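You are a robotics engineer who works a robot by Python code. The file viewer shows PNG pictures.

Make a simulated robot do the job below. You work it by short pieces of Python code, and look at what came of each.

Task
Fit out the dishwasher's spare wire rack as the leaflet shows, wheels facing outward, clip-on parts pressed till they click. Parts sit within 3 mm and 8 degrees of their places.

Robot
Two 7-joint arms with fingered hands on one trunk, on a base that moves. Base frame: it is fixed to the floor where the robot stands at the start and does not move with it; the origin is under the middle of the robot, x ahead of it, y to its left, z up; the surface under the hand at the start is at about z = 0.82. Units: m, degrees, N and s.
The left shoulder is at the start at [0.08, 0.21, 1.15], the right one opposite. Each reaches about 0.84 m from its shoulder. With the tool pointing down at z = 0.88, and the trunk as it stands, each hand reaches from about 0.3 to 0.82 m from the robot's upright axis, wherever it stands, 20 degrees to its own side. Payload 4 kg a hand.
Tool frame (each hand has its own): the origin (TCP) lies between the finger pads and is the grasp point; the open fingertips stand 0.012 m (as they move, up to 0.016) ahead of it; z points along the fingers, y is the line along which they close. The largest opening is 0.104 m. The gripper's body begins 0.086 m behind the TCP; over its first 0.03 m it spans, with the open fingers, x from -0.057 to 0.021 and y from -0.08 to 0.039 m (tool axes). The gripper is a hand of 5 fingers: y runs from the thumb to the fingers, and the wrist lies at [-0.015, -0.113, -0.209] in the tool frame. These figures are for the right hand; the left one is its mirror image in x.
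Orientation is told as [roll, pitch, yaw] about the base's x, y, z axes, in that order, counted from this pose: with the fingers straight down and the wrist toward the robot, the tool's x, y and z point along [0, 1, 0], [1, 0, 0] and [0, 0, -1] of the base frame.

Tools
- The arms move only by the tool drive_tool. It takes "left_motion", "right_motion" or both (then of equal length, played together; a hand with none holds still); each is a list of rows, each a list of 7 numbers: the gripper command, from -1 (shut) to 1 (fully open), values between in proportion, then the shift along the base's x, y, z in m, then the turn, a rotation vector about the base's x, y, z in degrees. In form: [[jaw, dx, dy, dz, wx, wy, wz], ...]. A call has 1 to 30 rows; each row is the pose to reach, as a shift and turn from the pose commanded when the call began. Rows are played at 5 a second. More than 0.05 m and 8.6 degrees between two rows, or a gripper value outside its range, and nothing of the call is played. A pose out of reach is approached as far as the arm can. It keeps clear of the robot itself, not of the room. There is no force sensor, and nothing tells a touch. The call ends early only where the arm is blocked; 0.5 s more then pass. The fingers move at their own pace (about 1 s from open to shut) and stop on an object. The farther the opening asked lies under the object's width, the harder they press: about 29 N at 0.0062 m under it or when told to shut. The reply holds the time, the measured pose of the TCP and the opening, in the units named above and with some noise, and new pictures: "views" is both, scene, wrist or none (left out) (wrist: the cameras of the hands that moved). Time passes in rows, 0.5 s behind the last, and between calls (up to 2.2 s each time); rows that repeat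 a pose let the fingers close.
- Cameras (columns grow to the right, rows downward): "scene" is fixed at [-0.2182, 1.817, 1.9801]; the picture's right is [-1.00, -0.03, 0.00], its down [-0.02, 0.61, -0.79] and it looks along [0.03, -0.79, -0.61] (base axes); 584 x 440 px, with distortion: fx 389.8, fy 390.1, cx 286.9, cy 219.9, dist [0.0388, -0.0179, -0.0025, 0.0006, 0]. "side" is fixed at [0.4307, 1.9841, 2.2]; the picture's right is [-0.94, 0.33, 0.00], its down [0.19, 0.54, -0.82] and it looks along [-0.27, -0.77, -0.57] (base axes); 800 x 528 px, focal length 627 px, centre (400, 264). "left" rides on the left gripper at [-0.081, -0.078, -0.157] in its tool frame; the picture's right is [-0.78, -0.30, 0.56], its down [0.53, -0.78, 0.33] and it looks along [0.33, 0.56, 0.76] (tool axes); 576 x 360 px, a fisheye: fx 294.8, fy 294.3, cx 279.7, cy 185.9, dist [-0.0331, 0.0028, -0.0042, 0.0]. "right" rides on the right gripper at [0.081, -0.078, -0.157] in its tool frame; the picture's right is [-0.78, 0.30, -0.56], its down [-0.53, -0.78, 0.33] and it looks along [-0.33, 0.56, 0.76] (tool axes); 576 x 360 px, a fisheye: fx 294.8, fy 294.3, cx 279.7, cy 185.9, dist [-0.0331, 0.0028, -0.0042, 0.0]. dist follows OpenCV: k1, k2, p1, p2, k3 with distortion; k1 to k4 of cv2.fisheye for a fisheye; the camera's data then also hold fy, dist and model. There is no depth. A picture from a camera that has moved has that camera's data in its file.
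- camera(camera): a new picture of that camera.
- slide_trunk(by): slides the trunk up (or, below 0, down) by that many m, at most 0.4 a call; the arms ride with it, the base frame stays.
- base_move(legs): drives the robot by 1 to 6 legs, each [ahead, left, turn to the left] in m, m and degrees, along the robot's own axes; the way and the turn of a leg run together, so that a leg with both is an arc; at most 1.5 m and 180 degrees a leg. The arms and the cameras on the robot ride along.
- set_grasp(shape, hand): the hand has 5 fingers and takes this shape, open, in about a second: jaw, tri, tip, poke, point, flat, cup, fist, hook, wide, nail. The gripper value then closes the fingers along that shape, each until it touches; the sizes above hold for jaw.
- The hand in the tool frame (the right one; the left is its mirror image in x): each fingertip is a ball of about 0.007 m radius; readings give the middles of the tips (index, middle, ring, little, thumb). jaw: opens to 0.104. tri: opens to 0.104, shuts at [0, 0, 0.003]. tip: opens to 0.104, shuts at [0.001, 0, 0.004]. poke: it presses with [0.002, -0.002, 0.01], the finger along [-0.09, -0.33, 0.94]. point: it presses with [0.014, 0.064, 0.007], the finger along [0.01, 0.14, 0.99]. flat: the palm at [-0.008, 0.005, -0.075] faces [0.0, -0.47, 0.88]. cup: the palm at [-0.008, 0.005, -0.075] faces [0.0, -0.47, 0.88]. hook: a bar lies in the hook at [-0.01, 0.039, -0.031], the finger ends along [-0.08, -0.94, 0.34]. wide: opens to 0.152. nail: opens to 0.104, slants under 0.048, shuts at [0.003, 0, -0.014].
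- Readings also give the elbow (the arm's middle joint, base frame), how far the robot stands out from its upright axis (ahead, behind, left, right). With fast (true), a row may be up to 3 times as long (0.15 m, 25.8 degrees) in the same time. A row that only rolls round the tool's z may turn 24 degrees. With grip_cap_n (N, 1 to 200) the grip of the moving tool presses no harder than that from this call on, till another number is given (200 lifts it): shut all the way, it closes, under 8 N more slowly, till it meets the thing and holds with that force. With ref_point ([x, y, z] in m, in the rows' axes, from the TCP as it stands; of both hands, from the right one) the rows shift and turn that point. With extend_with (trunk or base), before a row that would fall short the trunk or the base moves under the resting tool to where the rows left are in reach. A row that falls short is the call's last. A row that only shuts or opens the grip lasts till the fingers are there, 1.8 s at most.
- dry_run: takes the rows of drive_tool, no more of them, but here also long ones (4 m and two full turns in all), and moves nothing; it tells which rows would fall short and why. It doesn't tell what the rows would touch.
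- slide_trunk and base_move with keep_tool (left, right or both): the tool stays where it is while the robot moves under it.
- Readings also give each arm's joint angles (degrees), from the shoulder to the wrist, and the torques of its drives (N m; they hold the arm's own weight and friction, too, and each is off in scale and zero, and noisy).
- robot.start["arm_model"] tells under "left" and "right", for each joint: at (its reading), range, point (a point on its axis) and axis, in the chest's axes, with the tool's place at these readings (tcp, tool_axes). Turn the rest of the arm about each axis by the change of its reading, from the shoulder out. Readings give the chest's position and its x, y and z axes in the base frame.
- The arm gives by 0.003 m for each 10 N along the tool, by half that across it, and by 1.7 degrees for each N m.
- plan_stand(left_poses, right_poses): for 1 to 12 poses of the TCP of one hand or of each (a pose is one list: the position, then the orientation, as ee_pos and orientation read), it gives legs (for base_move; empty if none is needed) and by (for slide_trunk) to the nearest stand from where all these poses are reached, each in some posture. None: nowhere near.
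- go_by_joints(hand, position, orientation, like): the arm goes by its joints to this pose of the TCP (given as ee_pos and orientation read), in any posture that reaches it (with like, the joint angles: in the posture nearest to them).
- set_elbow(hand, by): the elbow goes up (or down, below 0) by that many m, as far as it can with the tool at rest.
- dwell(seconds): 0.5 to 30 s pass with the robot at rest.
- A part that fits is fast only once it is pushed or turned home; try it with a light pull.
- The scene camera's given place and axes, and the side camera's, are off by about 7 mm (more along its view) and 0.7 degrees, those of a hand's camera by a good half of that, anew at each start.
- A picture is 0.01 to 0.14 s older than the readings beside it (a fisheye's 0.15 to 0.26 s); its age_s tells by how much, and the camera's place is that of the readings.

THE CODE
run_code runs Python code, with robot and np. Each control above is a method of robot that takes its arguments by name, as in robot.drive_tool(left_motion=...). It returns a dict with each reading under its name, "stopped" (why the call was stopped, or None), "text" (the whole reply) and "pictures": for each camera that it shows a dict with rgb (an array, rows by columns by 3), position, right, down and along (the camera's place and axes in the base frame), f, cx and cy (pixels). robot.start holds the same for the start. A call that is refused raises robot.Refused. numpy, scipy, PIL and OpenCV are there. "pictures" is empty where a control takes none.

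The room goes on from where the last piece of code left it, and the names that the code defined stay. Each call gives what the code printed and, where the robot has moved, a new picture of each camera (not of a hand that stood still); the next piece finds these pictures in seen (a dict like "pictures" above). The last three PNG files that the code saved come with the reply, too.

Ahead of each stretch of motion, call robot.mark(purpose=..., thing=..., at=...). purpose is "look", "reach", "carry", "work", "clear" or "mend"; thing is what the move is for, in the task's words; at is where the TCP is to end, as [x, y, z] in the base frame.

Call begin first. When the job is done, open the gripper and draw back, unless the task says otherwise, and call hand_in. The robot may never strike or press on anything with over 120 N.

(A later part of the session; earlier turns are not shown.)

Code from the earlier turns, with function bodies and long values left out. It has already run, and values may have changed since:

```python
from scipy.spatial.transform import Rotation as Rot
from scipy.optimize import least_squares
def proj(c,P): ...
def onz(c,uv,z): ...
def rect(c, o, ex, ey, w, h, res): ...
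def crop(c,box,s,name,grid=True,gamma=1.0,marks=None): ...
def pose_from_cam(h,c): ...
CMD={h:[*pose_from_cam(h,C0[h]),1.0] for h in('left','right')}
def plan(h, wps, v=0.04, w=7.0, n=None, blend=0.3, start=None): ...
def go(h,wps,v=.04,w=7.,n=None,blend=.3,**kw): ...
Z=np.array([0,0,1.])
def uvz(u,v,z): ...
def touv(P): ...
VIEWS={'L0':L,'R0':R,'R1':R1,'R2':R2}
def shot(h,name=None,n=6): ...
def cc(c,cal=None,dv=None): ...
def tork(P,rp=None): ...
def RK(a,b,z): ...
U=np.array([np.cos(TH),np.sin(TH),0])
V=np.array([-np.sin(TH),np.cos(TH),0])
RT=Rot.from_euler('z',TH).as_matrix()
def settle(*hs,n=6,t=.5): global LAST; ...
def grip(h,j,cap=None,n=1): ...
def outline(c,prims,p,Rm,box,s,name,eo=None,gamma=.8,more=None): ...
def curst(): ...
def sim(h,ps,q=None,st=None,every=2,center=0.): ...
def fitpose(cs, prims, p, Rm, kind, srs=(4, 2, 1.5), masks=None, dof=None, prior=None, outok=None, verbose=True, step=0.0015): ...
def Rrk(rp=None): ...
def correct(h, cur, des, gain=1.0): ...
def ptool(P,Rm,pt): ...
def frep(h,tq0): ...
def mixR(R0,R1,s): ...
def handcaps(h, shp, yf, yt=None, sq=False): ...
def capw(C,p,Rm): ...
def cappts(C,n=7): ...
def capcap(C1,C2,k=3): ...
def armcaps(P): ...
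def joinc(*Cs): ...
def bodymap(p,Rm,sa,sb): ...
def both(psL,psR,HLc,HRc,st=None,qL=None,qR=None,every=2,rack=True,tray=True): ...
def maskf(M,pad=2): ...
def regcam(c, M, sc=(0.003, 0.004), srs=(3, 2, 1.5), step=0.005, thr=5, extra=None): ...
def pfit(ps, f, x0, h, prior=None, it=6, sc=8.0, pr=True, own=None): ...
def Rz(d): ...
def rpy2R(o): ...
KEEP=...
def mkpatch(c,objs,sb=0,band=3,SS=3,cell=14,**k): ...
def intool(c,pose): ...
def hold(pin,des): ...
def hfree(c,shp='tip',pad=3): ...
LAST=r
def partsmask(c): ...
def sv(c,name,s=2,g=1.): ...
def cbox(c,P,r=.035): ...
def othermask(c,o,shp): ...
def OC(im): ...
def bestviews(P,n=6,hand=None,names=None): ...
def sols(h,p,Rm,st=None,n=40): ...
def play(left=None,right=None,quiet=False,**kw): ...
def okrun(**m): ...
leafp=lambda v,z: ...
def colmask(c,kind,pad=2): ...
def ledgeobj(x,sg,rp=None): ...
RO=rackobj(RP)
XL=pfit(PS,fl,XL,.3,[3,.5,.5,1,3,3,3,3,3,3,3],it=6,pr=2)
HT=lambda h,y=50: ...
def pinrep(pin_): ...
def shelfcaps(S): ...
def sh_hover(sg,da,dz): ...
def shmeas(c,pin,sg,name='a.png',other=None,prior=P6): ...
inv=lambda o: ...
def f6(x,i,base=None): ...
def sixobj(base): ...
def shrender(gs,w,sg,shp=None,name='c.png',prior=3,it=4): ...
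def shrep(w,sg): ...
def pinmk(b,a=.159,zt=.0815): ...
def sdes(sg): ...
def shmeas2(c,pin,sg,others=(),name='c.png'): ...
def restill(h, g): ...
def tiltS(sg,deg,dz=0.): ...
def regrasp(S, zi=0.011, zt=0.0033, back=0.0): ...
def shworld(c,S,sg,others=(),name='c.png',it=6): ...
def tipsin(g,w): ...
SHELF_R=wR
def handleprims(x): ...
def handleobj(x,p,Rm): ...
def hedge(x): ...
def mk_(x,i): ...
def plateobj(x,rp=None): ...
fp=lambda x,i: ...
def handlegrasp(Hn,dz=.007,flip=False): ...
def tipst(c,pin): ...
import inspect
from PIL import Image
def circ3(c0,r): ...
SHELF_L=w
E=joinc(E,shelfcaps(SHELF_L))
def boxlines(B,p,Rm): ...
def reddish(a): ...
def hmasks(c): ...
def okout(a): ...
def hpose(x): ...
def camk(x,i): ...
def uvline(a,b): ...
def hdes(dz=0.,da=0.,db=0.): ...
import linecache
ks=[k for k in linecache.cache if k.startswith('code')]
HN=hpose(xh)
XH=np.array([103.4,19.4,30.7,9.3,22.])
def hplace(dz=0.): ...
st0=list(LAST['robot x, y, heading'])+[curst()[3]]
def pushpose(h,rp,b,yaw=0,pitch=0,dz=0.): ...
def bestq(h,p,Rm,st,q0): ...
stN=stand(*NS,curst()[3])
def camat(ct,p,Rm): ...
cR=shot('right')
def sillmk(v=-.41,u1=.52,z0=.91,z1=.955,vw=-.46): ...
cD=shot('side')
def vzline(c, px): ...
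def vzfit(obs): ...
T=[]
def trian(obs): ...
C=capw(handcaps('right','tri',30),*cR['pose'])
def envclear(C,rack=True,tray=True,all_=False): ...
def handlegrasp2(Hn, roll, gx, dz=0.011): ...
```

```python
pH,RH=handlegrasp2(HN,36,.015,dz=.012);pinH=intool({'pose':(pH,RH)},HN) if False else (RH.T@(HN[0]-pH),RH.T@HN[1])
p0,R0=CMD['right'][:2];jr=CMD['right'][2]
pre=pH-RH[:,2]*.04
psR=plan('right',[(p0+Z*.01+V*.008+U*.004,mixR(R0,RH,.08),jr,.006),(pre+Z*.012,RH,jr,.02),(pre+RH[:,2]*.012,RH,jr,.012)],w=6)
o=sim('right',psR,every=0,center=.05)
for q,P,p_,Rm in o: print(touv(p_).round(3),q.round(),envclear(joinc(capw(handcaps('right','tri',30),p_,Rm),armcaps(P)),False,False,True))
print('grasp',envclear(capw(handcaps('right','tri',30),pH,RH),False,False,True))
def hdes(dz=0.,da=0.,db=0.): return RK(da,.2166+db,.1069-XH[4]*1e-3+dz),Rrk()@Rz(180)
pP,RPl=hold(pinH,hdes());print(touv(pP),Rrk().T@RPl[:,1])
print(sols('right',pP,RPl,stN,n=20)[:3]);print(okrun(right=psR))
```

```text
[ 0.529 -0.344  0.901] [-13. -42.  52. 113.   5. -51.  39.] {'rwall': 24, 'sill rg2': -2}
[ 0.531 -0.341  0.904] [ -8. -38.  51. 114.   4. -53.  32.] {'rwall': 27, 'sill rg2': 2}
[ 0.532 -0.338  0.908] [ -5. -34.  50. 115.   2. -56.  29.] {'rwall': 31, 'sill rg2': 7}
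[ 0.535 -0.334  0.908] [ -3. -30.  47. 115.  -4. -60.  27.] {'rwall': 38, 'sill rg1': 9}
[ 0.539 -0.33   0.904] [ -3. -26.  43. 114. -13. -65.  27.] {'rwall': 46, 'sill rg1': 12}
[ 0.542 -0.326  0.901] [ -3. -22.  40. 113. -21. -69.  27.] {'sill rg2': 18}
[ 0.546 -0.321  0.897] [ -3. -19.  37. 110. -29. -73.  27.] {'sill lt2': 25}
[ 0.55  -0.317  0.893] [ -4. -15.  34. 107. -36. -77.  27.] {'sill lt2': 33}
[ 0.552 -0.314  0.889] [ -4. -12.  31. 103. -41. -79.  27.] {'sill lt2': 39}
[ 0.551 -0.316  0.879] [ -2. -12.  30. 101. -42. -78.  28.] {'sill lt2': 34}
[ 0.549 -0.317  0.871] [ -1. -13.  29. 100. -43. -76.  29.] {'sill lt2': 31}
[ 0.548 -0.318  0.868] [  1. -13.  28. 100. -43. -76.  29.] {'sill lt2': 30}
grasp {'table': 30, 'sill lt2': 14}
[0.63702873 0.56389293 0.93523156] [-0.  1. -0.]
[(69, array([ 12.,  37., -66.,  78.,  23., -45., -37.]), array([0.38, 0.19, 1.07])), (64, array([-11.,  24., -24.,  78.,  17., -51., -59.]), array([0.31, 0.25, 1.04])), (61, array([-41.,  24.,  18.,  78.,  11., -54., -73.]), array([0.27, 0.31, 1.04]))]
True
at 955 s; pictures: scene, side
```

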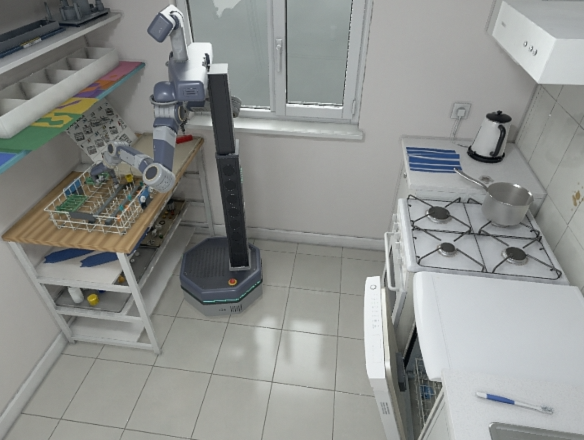

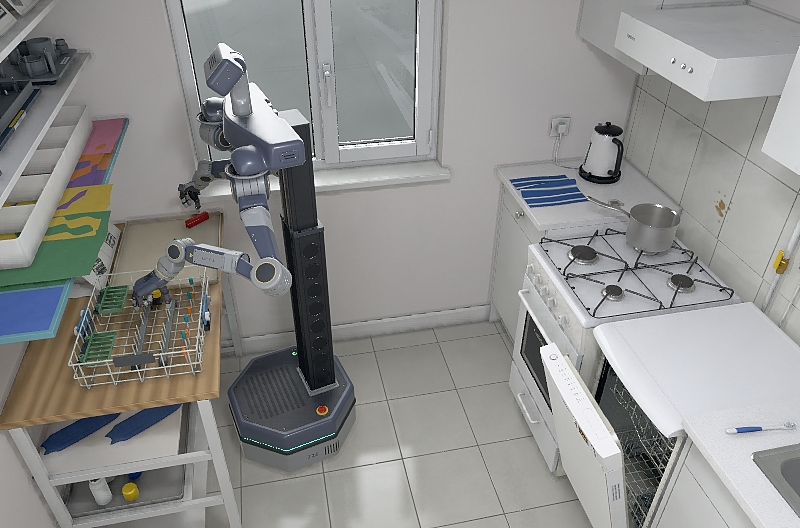

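```python
robot.mark(purpose='mend',thing='red handle',at=[float(x) for x in psR[-1][0]])
play(right=psR)
cR=settle('right');tqR0=cR['tq']
def handlefit(cams,masks,pose,dof=(0,1,5),prior=4,srs=(5,3,1.5),name='a.png',more=None,outok=None):
    HC=np.array([.015,0,XH[2]*1e-3-.012]);B6=np.zeros((6,6));B6[:3,:3]=pose[1];B6[3:,3:]=pose[1];B=B6[:,list(dof)];pv=np.broadcast_to(prior,len(dof))*np.array([1e-3]*3+[np.pi/180]*3)[list(dof)]
    prs=[(x[0],x[1]-HC,x[2]-HC,*x[3:]) for x in hedge(XH)];p,Rm,Eo=fitpose(cams,prs,pose[0]+pose[1]@HC,pose[1],reddish,srs=srs,masks=masks,dof=B,prior=pv,step=.001,outok=outok);T=[]
    for c,e in zip(cams,Eo):
        b,s=cbox(c,p,.07);t=outline(c,prs,p,Rm,b,s*1.2,name,e,more=more)[:964,:964];T.append(np.pad(t,((0,964-t.shape[0]),(0,964-t.shape[1]),(0,0))))
    Image.fromarray(np.hstack(T)).save(name);return p-Rm@HC,Rm
Hw=handlefit([cc(cR)],[maskf(hfree(cR,'tri')[1],1)],HN,dof=(0,1,2,5),prior=[3,3,2,2],outok=okout)
def tipsH(g,Hw): c=VIEWS[g['name']];print('  index, middle, thumb in handle',((g['pose'][0]+c['tips'][[0,1,4]]@g['pose'][1].T-Hw[0])@Hw[1]*1e3).round(1).tolist())
tipsH(cR,Hw)
crop(cc(cR),(150,0,576,360),3,'b.png',marks=sillmk(-.3615,.522,.904,.931,-.419),gamma=1.2)
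```

```text
right t 958.1 pos [0.5115, -0.3734, 0.8649] [-35.7, 0.4, -57.0] err mm [ 1.1  1.8 -3.3] deg [ 0.5 -0.  -0.5] w 0.0453 q [-44.2, -26.6, 54.0, 100.0, -27.8, -87.8, 45.5]
shot R224
  right act-cmd [ 2.   1.5 -3.6] [ 0.56  0.13 -0.54] read-cmd [ 1.2  1.9 -3.4] w 0.0453 tips [[9.1, 29.8, 4.0], [-8.9, 30.7, 3.4], [0.7, -31.0, 3.3]]
fit n [149] med 0.13 d mm [-2.1 -0.1 -1.7] deg [ 0.   0.  -0.3] sd [0.37 0.21 0.33 1.91]
  index, middle, thumb in handle [[42.6, -30.5, 33.4], [28.4, -31.5, 44.4], [36.5, 30.3, 39.5]]
at 959 s; pictures: scene, right, side, a.png, b.png
```

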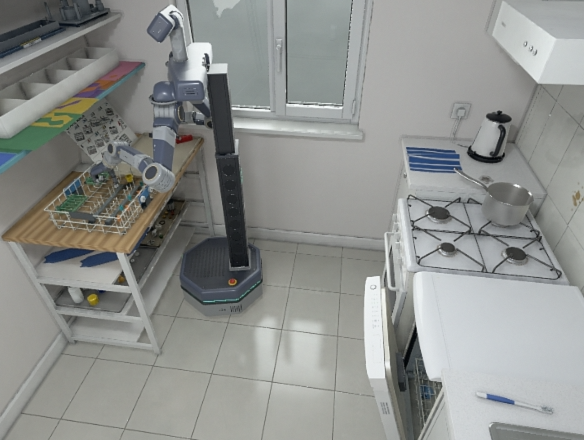

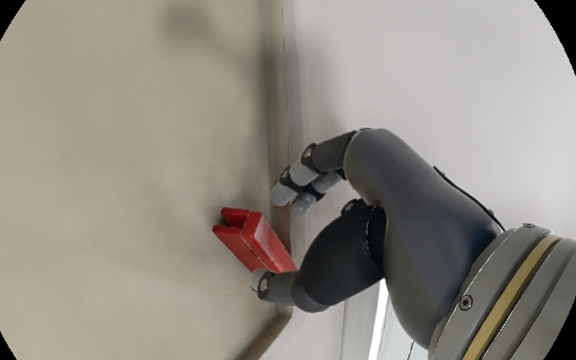

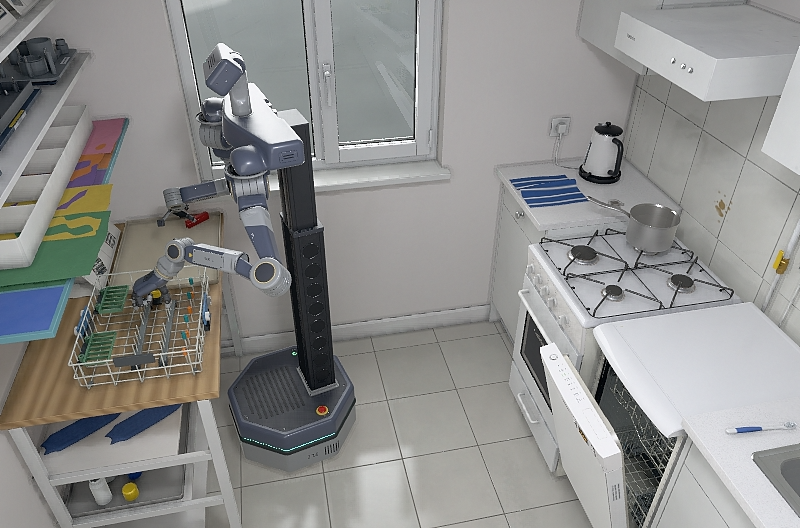

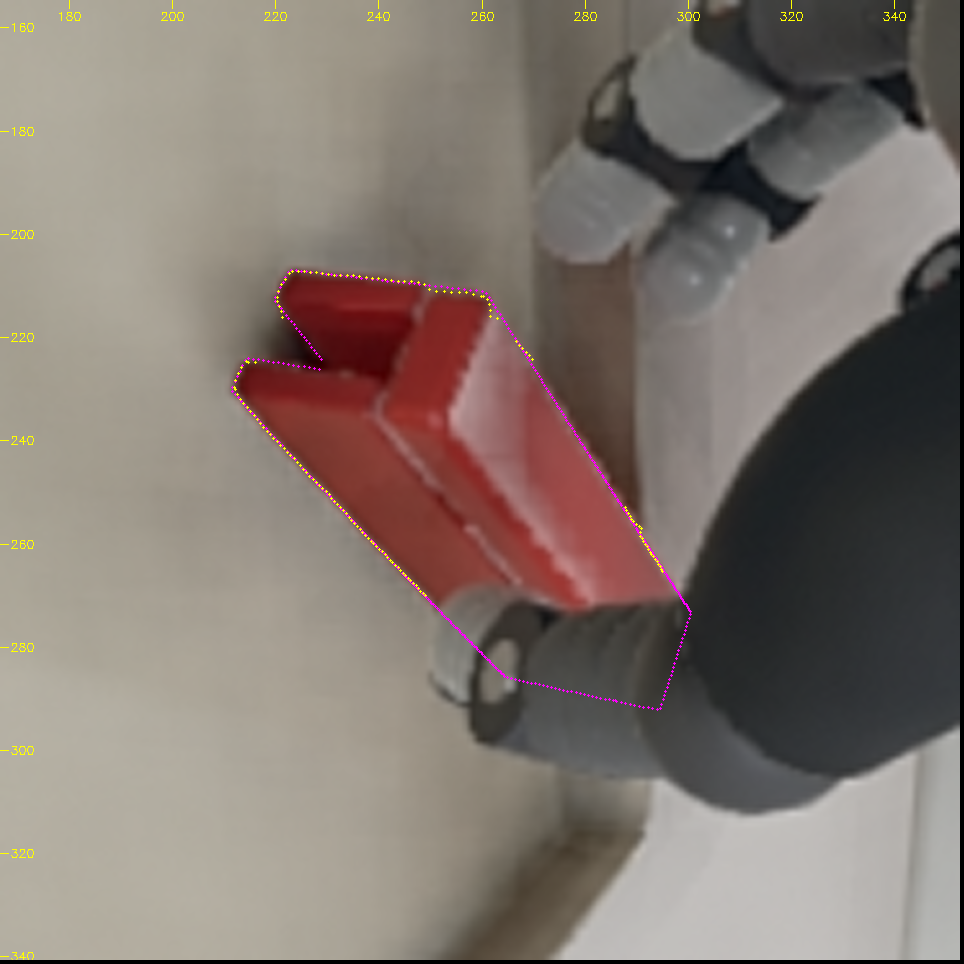

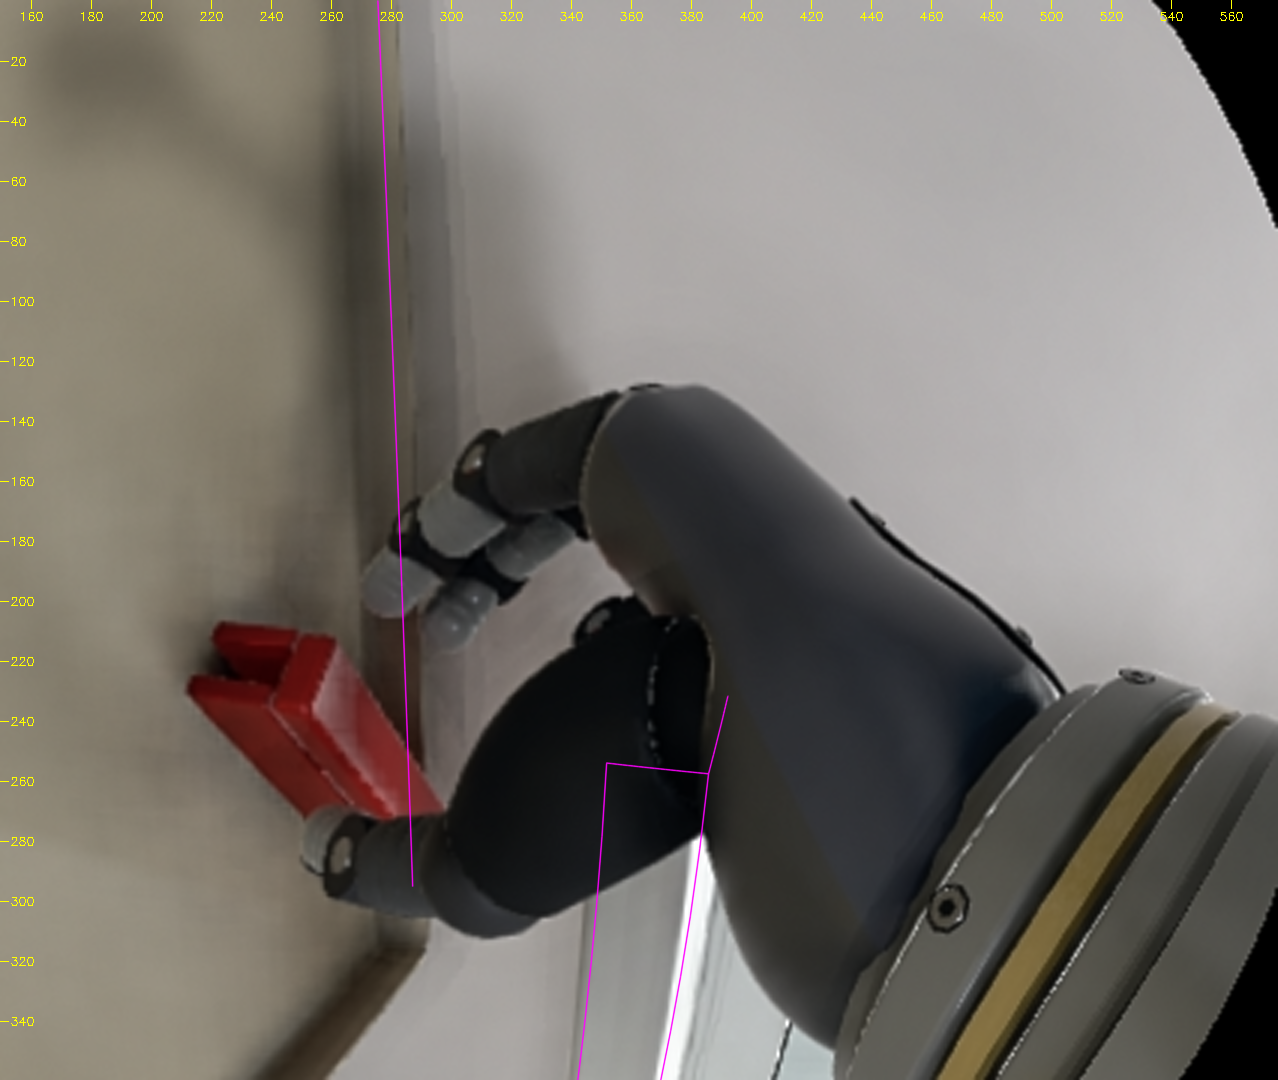

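```python
c_=cc(cR)
def onplane(c,px,Hw,ax,val):
    o=c['position'];d=onz(c,np.array(px,float),o[2]-.05)-o;o2=(o-Hw[0])@Hw[1];d2=d@Hw[1];return ((o2+d2*(val-o2[ax])/d2[ax])*1e3).round(1)
for nm,px in[('seam near',(240.5,233.5)),('seam far',(250,210.5)),('far cheek inner top',(247.3,216.5)),('near cheek inner top',(243.5,228)),('far cheek inner low',(224,213.5)),('near cheek inner low',(216,224.3)),('top near',(254,236.5))]: print(nm,onplane(c_,px,Hw,0,XH[0]*.5e-3))
pG,RG=handlegrasp2(Hw,36,.016,dz=.012)
p,Rm=correct('right',cR['pose'],(pG,RG));print((p-CMD['right'][0])@RT*1e3,envclear(capw(handcaps('right','tri',30),pG,RG),False,False,True))
robot.mark(purpose='reach',thing='red handle',at=[float(x) for x in pG])
go('right',[(p,Rm,jr)],v=.008)
frep('right',tqR0)
```

```text
seam near [51.7  8.6 23.2]
seam far [51.7 -9.2 22.8]
far cheek inner top [51.7 -4.4 22.8]
near cheek inner top [51.7  4.4 23.6]
far cheek inner low [51.7 -4.4  3.9]
near cheek inner low [51.7  4.8  1.6]
top near [51.7  9.2 33.4]
[-15.6946564  -11.90241758 -20.72791925] {'table': 28, 'sill lt2': 13}
right t 960.3 pos [0.4924, -0.3856, 0.8428] [-36.1, 0.1, -56.5] err mm [-1.1 -0.3 -4.7] deg [ 0.6  0.3 -0.3] w 0.0453 q [-41.0, -29.8, 49.7, 97.2, -27.4, -83.0, 49.6]
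  F(a,b,z) [0.4 0.7 0.2] err [-1.1 -0.4 -4.7] w 0.0453
at 960 s; pictures: scene, right, side
```

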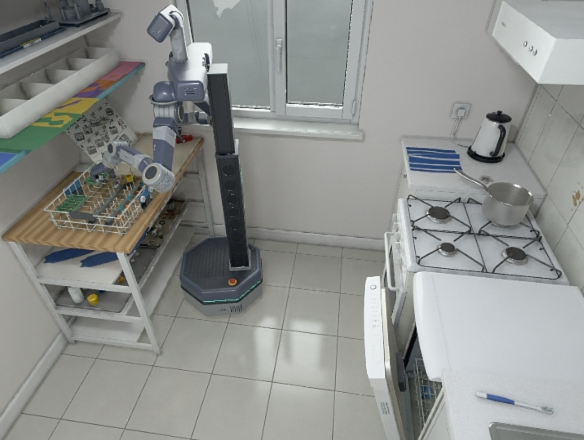

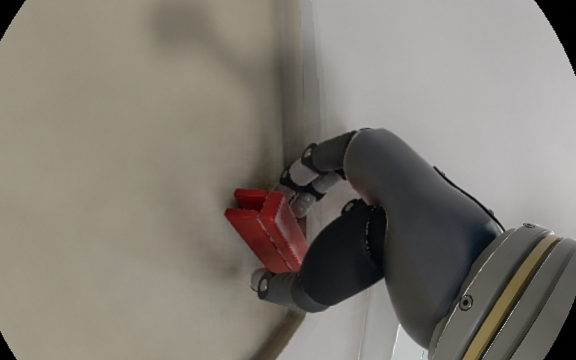

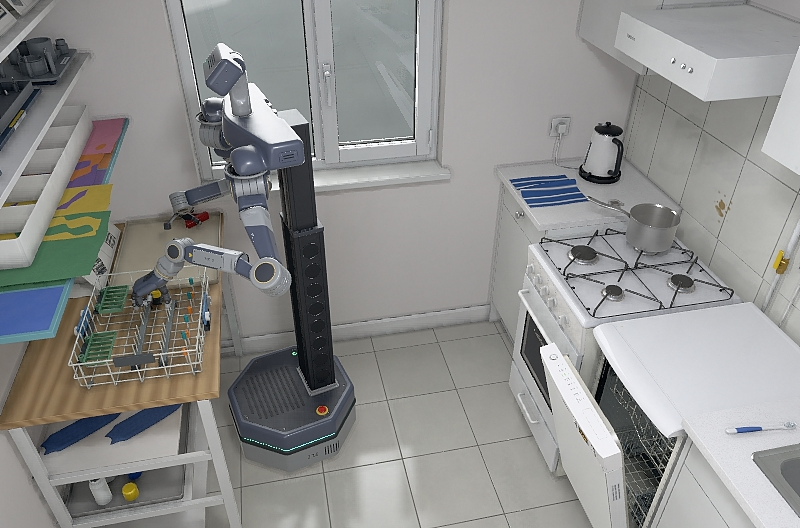

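```python
def still(h):
    c=shot(h);r=LAST;c['tips']=np.array(r[h+'_fingertips']);c['read']=(np.array(r[h+'_ee_pos']),rpy2R(r[h+'_orientation']));c['pose']=pose_from_cam(h,c);c['tq']=np.array(r[h+'_joint torques']);return c
cR0=cR;cR=still('right')
Hw=handlefit([cc(cR)],[maskf(hfree(cR,'tri')[1],1)],Hw,dof=(0,1,2,5),prior=[3,3,2,2],outok=okout);tipsH(cR,Hw);print(touv(Hw[0]))
c_=cc(cR);crop(c_,(215,175,315,285),10,'b.png',gamma=.7)
```

```text
shot R225
fit n [113] med 0.09 d mm [ 1.2 -0.7  0.1] deg [0.  0.  0.1] sd [0.33 0.22 0.29 1.99]
  index, middle, thumb in handle [[20.7, -29.8, 11.8], [6.5, -30.7, 22.9], [14.3, 31.0, 17.3]]
[ 0.5214754  -0.34009234  0.82244044]
at 960 s; pictures: a.png, b.png
```

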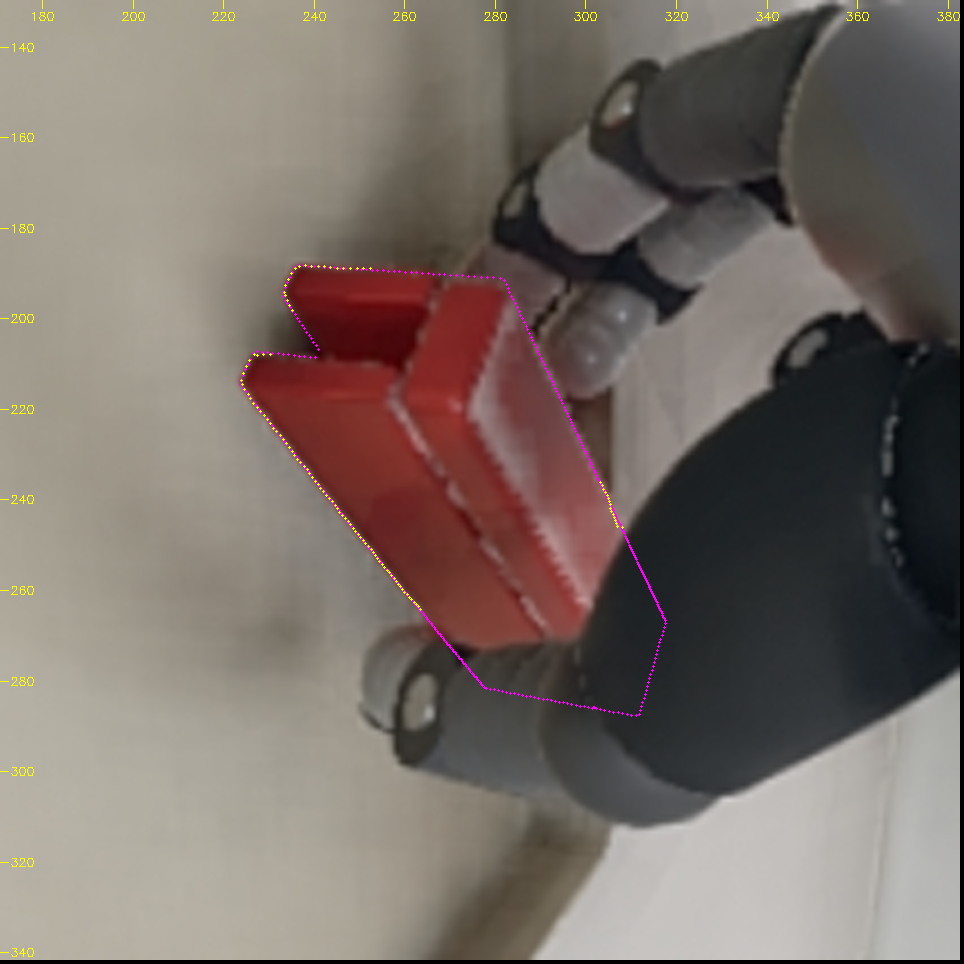

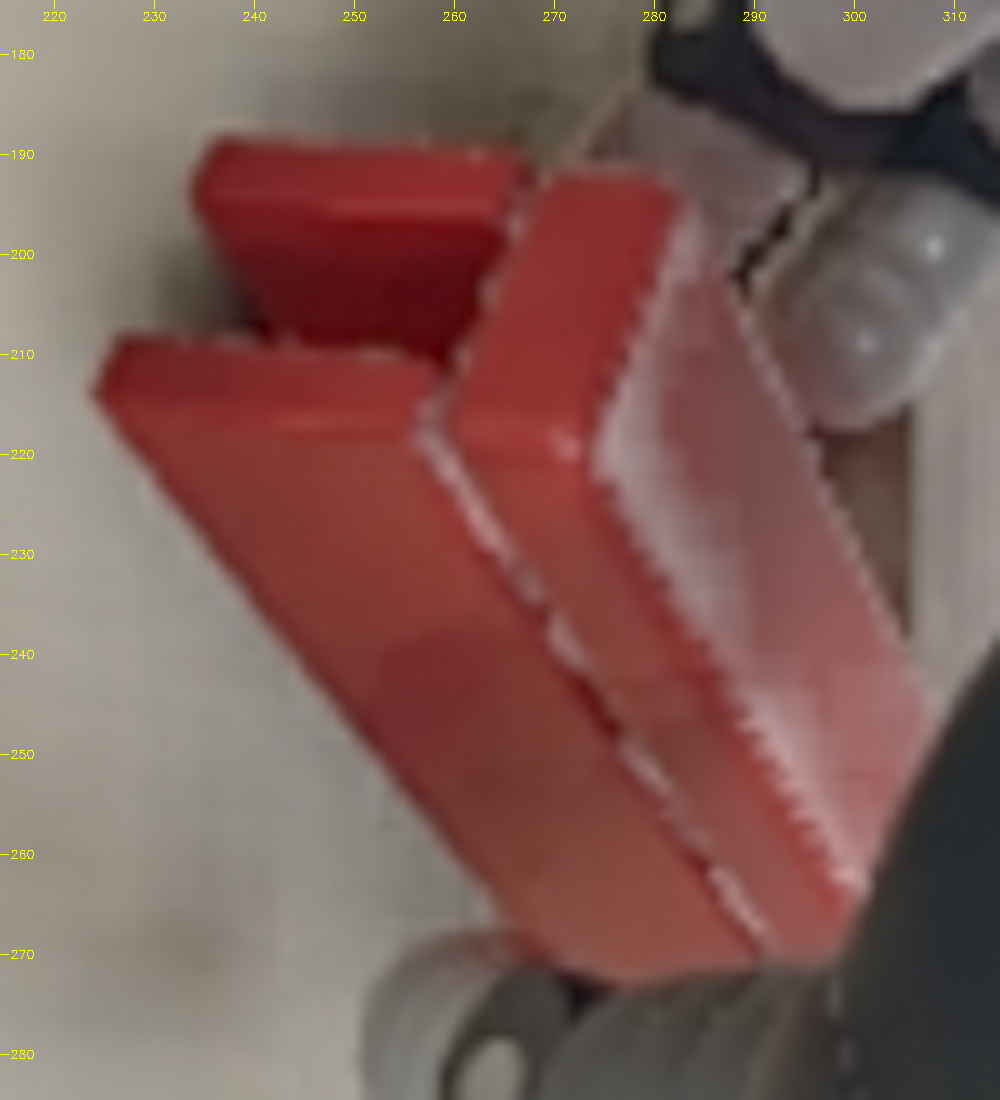

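```python
grip('right',-1,cap=12,n=2)
cR=still('right');frep('right',tqR0)
Hw=handlefit([cc(cR)],[maskf(hfree(cR,'tri')[1],1)],Hw,dof=(0,1,2,3,5),prior=[2,2,2,2,2],outok=okout);tipsH(cR,Hw)
pinH=intool(cR,Hw)
def hcaps(S):
    L=XH[0]*.5e-3-.005;A=[[-L,y,z] for y,z in[(-.005,.026),(.005,.026),(-.0072,.003),(.0072,.003),(-.0072,.012),(.0072,.012)]];B=[[L,a[1],a[2]] for a in A]
    return ['hbar']*2+['hcheek']*4,S[0]+np.array(A)@S[1].T,S[0]+np.array(B)@S[1].T,np.array([.005]*2+[.0028]*4)
pP,RPl=hold(pinH,hdes(.055,0,-.02));pC,RC=bodymap(pP,RPl,stN,st0);print(touv(pP),touv(pC))
p0,R0=CMD['right'][:2]
Rmid=lambda s:Rz(s*np.degrees(Rot.from_matrix(RC@R0.T).as_rotvec()[2]))@R0
psR=plan('right',[(p0+Z*.022+V*.004+U*.003,R0,-1,.012),(p0+Z*.05+V*.06+U*.02,Rmid(.05),-1,.03),(uvz(.62,-.03,.985),Rmid(.5),-1),(pC,RC,-1)],v=.045,w=8,blend=.45)
HRc=joinc(handcaps('right','tri',16),hcaps(pinH))
oL,oR=both([CMD['left']],psR,HT('left',46),HRc,every=2,rack=False,tray=False)
print(len(psR),[ (i,capcap(capw(HRc,o[2],o[3]),E,1)[0][2]) for i,o in enumerate(oR) if i>10 and i%2==0]);print(okrun(right=psR))
```

```text
right t 962.4 pos [0.4926, -0.3854, 0.8429] [-36.1, 0.1, -56.5] err mm [-0.9 -0.1 -4.6] deg [ 0.6  0.3 -0.3] w 0.0148 q [-41.0, -29.8, 49.7, 97.2, -27.5, -83.0, 49.6]
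shot R226
  F(a,b,z) [0.3 0.6 1. ] err [-0.9 -0.2 -4.6] w 0.0148
fit n [86] med 0.12 d mm [0.1 0.3 0.8] deg [ 0.9  0.6 -0.1] sd [0.41 0.32 0.35 9.29 3.14]
  index, middle, thumb in handle [[21.0, -14.1, 11.3], [6.4, -13.8, 21.1], [14.1, 16.0, 16.5]]
[0.63773675 0.54393074 0.98842204] [0.75707747 0.28124681 0.98842204]
0 L [  79.   60. -109.  119.   31.  -56.   36.] 28 (151, 'shelf') R [-36. -27.  48.  98. -31. -82.  46.] 33 (11, 'sill lt2') ('upper', 'upper', 320.0)
2 L [  79.   60. -109.  119.   31.  -56.   37.] 28 (151, 'shelf') R [-26. -23.  44. 103. -35. -82.  38.] 33 (21, 'sill hbar') ('upper', 'upper', 320.0)
4 L [  79.   60. -110.  119.   31.  -55.   37.] 28 (151, 'shelf') R [-19. -22.  30. 110. -39. -86.  35.] 29 (35, 'sill hbar') ('upper', 'upper', 320.0)
6 L [  79.   60. -110.  119.   31.  -55.   37.] 28 (151, 'shelf') R [-16. -24.  16. 117. -43. -85.  30.] 30 (88, 'sill hbar') ('cam', 'fore', 316.3)
8 L [  79.   61. -110.  119.   31.  -55.   37.] 28 (151, 'shelf') R [-14. -25.   4. 123. -46. -82.  23.] 24 (121, 'table') ('cam', 'cam', 272.1)
10 L [  79.   61. -110.  119.   31.  -55.   37.] 28 (151, 'shelf') R [-14. -23.  -5. 126. -47. -79.  14.] 21 (141, 'table') ('cam', 'cam', 226.9)
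12 L [  79.   61. -110.  119.   31.  -55.   37.] 28 (151, 'shelf') R [-15. -19. -11. 126. -44. -76.   3.] 21 (155, 'table') ('cam', 'cam', 194.6)
14 L [  79.   61. -110.  119.   31.  -55.   38.] 28 (151, 'shelf') R [-16. -12. -14. 123. -35. -73.  -9.] 24 (148, 'shelf') ('cam', 'cam', 170.5)
16 L [  79.   61. -110.  119.   31.  -55.   38.] 28 (151, 'shelf') R [-17.  -3. -14. 117. -23. -69. -23.] 30 (130, 'shelf') ('cam', 'cam', 150.5)
18 L [  79.   61. -110.  119.   31.  -55.   38.] 28 (151, 'shelf') R [-16.   7. -13. 108.  -8. -65. -38.] 39 (97, 'shelf') ('cam', 'cam', 134.7)
20 L [  79.   61. -110.  119.   31.  -55.   38.] 28 (151, 'shelf') R [-15.  18. -14.  95.   8. -62. -54.] 52 (58, 'shelf') ('palm', 'palm', 101.7)
22 L [  79.   61. -110.  119.   31.  -55.   38.] 28 (151, 'shelf') R [-14.  25. -15.  87.  17. -61. -62.] 54 (44, 'shelf') ('ix2', 'palm', 86.1)
23 [(12, 110.0), (14, 65.4), (16, 32.3), (18, 38.7), (20, 36.3), (22, 34.1)]
True
at 962 s; pictures: scene, right, side, a.png
```

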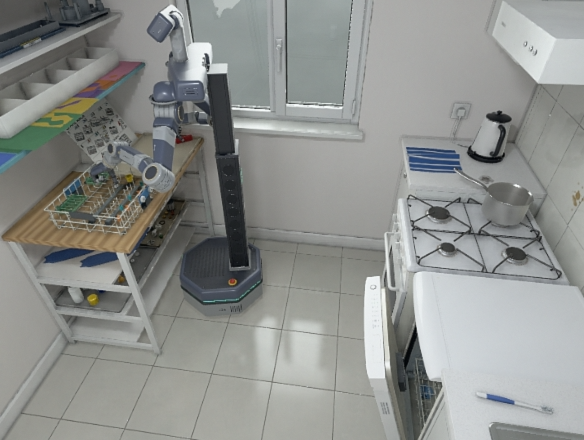

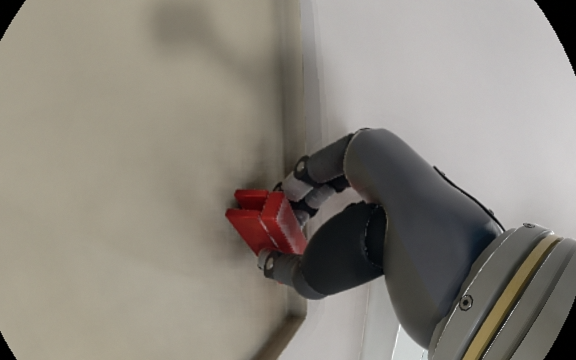

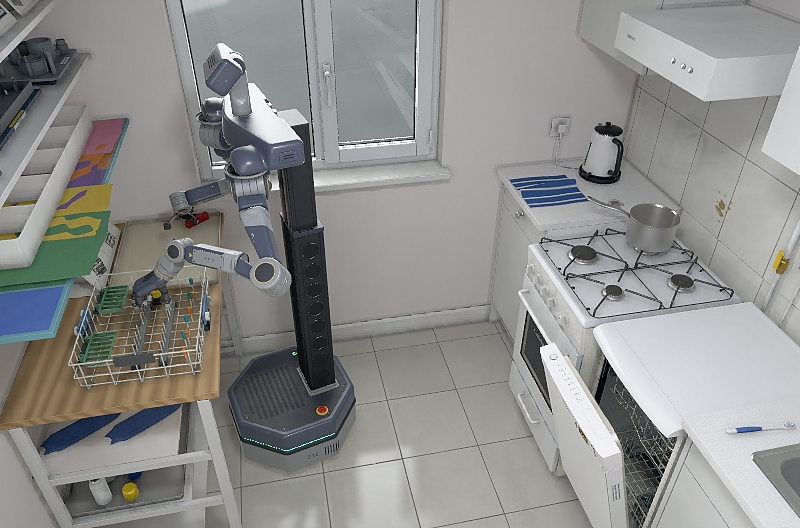

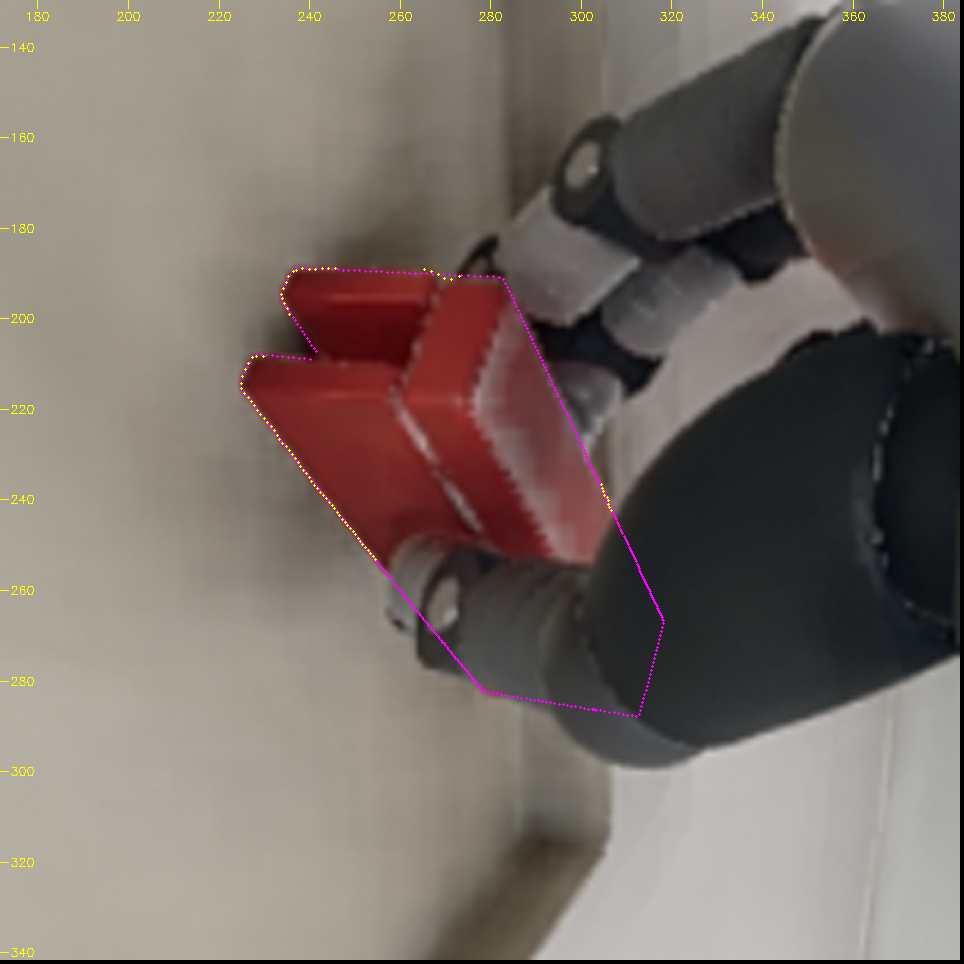

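```python
pP,RPl=hold(pinH,hdes(.055,-.035,-.06));pC,RC=bodymap(pP,RPl,stN,st0);print(touv(pP),touv(pC))
psR=plan('right',[(p0+Z*.022+V*.004+U*.003,R0,-1,.012),(p0+Z*.05+V*.06+U*.02,Rmid(.05),-1,.03),(uvz(.62,-.04,.985),Rmid(.5),-1),(pC,RC,-1)],v=.045,w=8,blend=.45)
oL,oR=both([CMD['left']],psR,HT('left',46),HRc,every=4,rack=False,tray=False)
cl=min(capcap(capw(HRc,o[2],o[3]),E,1)[0][2] for o in oR[8:]);print(cl)
if cl>25 and okrun(right=psR):
    robot.mark(purpose='carry',thing='red handle',at=[float(x) for x in hold(pinH,hdes())[0]])
    r=play(right=psR);print(touv(r['right_elbow']),touv(r['left_elbow']))
    cL,cR=settle('left','right')
```

```text
[0.6013581  0.50518034 0.98842204] [0.72371218 0.23987342 0.98842204]
0 L [  79.   60. -109.  119.   31.  -56.   36.] 28 (151, 'shelf') R [-36. -27.  48.  98. -31. -82.  46.] 33 (11, 'sill lt2') ('upper', 'upper', 320.0)
4 L [  79.   60. -110.  119.   31.  -55.   37.] 28 (151, 'shelf') R [-19. -22.  30. 110. -39. -86.  35.] 29 (35, 'sill hbar') ('upper', 'upper', 320.0)
8 L [  79.   61. -110.  119.   31.  -55.   37.] 28 (151, 'shelf') R [-14. -25.   5. 123. -46. -81.  22.] 24 (121, 'table') ('cam', 'cam', 276.7)
12 L [  79.   61. -110.  119.   31.  -55.   37.] 28 (151, 'shelf') R [-15. -21.  -9. 127. -42. -74.   2.] 20 (155, 'table') ('cam', 'cam', 206.0)
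16 L [  79.   61. -110.  119.   31.  -55.   38.] 28 (151, 'shelf') R [-18.  -9. -10. 122. -22. -67. -25.] 25 (139, 'shelf') ('cam', 'cam', 174.0)
20 L [  79.   61. -110.  119.   31.  -55.   38.] 28 (151, 'shelf') R [-17.  10.  -8. 105.   9. -64. -58.] 42 (78, 'shelf') ('palm', 'palm', 126.3)
22 L [  79.   61. -110.  119.   31.  -55.   38.] 28 (151, 'shelf') R [-16.  15.  -9.  98.  17. -65. -66.] 49 (60, 'shelf') ('palm', 'palm', 105.5)
32.5
right t 968.3 pos [0.7463, 0.1596, 0.9845] [-35.7, -0.5, 85.5] err mm [ 0.9 -0.6 -3.9] deg [-0.6  0.5 -0.7] w 0.0152 q [-62.2, 19.9, 46.9, 98.5, 9.4, -67.8, -80.4]
[0.36494051 0.01756454 1.0342    ] [0.2383048  0.59827618 1.1703    ]
shot L187
  left act-cmd [ 2.1 -0.7  0.1] [ 0.09 -0.09 -0.09] read-cmd [ 2.  -0.5 -0.4] w 0.076 tips [[0.2, 45.7, 4.2], [9.7, -3.1, -48.1], [0.3, -45.4, 2.7]]
shot R227
  right act-cmd [ 2.1 -0.6 -3.9] [-0.64  0.48 -0.72] read-cmd [ 0.9 -0.6 -4.1] w 0.0152 tips [[9.4, 13.9, 3.9], [-8.6, 14.1, 2.9], [0.5, -16.1, 3.2]]
at 969 s; pictures: scene, right, side
```

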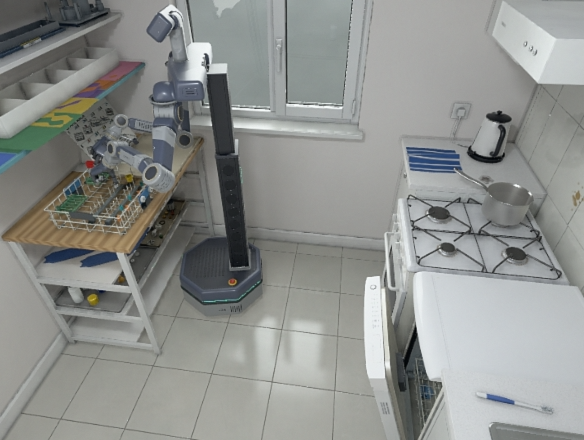

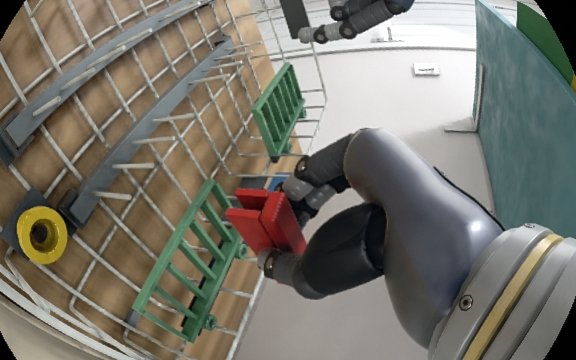

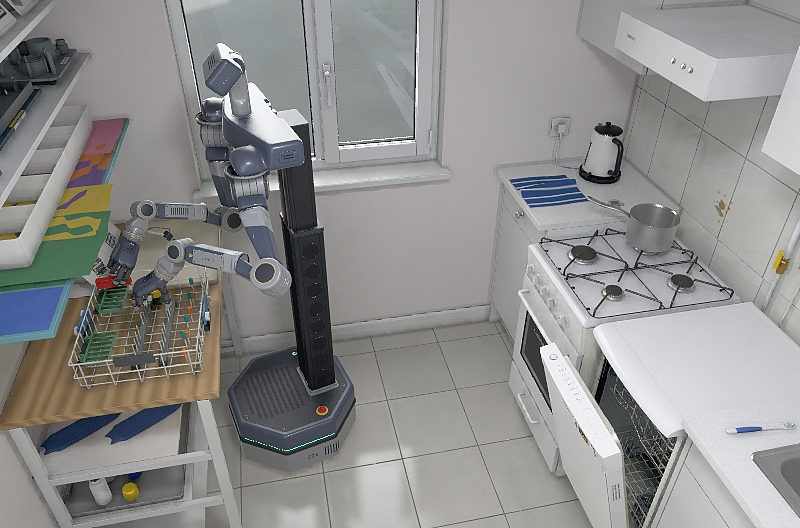

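```python
Mr=hfree(cR,'tri')[1]|partsmask(cc(cR))|colmask(cR,'yellow')|colmask(cR,'green')|colmask(cR,'red')|othermask(cc(cR),cL,'tip')
gR=regcam(cR,Mr)
ov=np.zeros((360,576),np.uint8)
for S_,sg in((SHELF_R,-1),(SHELF_L,1)):
    f=sixobj(S_);M=hfree(cR,'tri')[1]|colmask(cR,'red',3)
    PS=[mkpatch(gR,f(np.zeros(6),0),SS=2,band=2,static=[RO]+ledgeobj(XL,sg),mask=maskf(M,2))]
    x=pfit(PS,f,np.zeros(6),[.3,.3,.4,.4,.4,.2],[.5,.5,3,3,5,.5],it=5,pr=True);o=f(x,0)[0];shrep((o[2],o[3]),sg)
sv(cR,'a.png',3,.8)
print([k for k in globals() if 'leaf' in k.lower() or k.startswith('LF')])
import glob;print(glob.glob('*.png'))
```

```text
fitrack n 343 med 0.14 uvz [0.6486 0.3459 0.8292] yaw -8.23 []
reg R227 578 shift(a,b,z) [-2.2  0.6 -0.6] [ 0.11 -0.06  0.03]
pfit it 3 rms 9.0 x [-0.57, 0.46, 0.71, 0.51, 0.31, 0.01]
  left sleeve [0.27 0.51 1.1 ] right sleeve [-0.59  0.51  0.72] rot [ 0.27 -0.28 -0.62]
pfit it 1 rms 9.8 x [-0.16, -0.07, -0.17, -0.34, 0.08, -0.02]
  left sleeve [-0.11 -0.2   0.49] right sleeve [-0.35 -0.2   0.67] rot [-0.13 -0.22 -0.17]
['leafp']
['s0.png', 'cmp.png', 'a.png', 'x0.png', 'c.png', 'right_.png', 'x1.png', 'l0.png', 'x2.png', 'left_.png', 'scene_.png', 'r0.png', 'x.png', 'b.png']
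at 969 s; pictures: a.png
```

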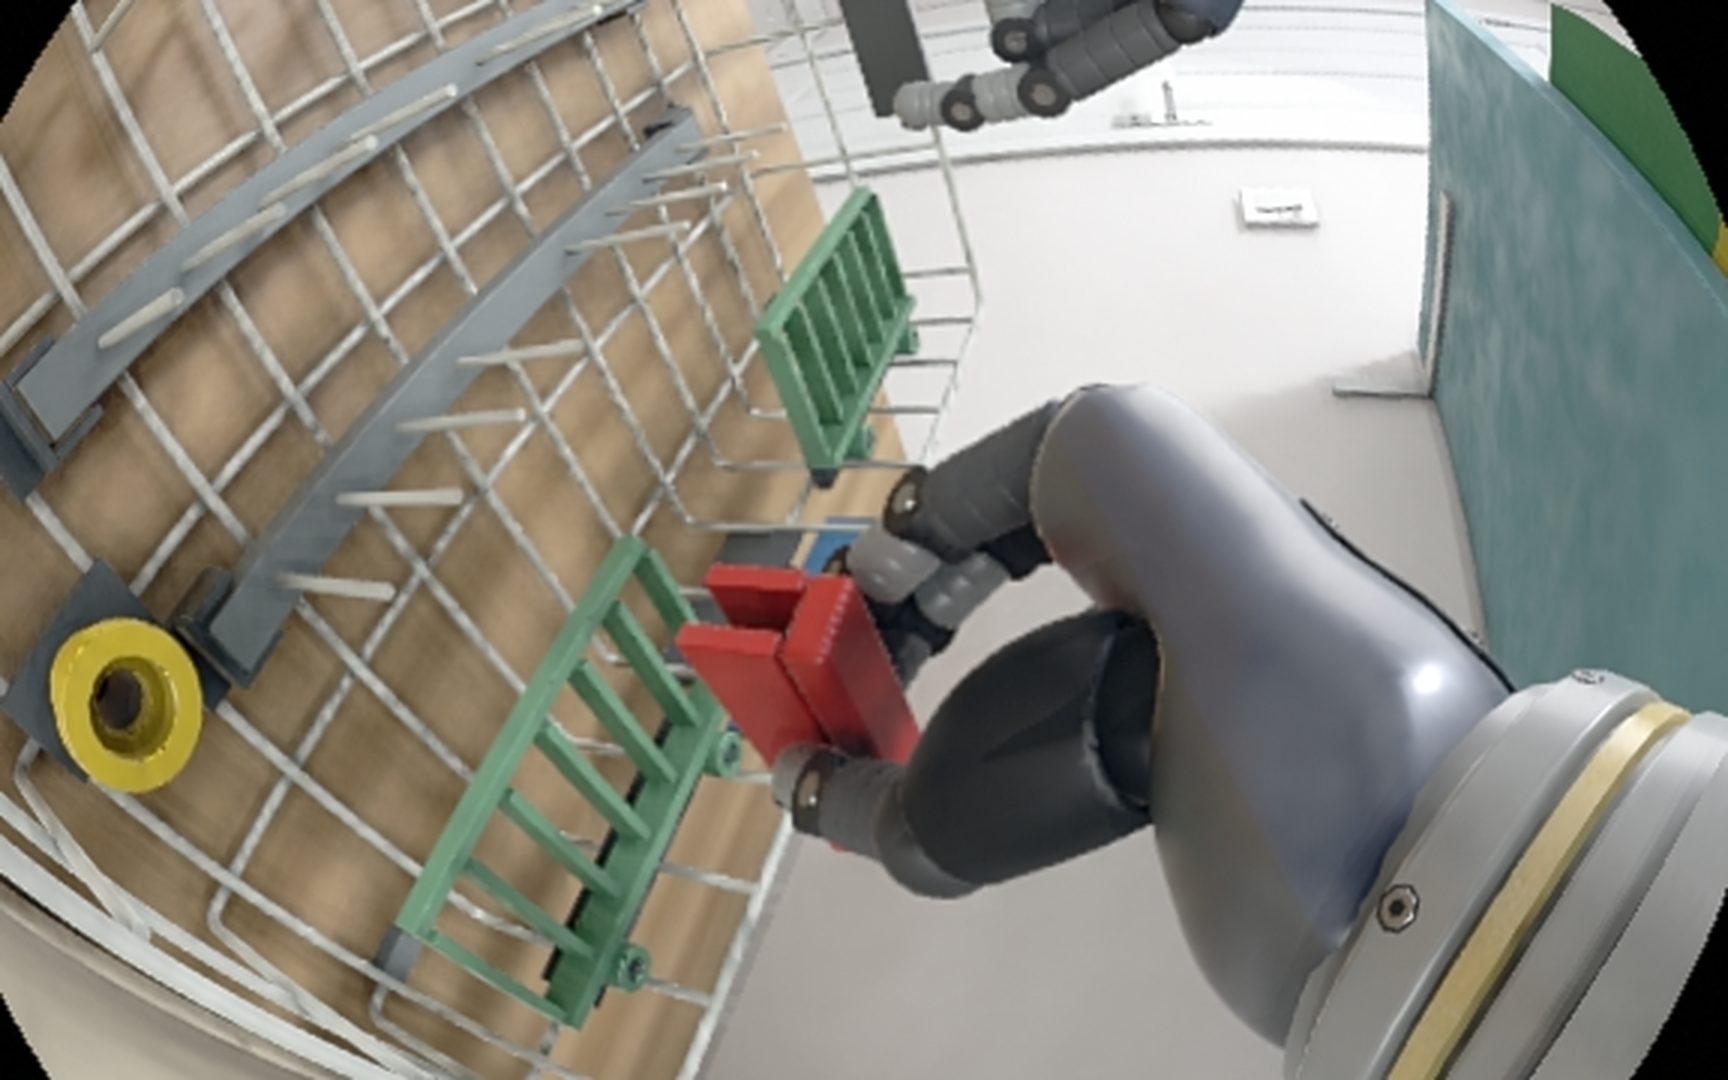

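```python
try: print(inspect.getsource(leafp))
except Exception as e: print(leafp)
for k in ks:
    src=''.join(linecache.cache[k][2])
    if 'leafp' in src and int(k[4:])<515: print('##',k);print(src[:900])
print(bestviews(uvz(.9,-.13,.94),n=12))
```

```text
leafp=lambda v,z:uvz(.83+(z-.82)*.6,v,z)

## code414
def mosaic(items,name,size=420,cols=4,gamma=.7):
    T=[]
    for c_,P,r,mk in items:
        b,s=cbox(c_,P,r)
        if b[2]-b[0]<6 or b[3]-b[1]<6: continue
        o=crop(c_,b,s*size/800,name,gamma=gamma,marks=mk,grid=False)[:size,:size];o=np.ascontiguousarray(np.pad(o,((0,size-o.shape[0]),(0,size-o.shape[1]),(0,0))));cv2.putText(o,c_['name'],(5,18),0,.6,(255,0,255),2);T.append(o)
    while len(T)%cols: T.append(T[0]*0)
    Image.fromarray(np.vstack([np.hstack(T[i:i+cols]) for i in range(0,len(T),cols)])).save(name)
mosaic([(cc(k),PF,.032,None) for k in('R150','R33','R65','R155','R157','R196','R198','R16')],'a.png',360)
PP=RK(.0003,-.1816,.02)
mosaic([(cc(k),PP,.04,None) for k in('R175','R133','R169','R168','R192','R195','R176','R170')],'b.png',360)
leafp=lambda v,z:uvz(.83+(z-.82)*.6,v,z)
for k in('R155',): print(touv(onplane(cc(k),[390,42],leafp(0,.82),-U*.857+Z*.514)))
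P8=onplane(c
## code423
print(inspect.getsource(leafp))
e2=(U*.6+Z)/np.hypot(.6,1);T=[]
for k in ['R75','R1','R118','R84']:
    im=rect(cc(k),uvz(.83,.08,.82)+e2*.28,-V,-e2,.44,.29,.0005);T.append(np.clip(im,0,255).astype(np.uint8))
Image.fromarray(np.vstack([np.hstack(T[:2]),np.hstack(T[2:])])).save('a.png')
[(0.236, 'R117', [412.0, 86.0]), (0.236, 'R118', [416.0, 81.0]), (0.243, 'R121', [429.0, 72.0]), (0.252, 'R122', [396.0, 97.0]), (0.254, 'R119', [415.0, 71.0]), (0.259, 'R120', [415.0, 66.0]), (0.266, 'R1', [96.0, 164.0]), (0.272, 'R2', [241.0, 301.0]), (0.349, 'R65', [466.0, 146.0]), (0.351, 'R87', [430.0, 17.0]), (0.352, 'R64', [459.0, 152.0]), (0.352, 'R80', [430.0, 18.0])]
at 969 s; pictures: none, as the robot has not moved
```

```python
e2=(U*.6+Z)/np.hypot(.6,1);T=[]
for k,nm in [('R118','a.png'),('R1','b.png'),('R75','c.png')]:
    im=rect(cc(k),uvz(.83,.08,.82)+e2*.28,-V,-e2,.44,.29,.00028);Image.fromarray(np.clip(im,0,255).astype(np.uint8)).save(nm)
```

```text
at 969 s; pictures: a.png, b.png, c.png
```

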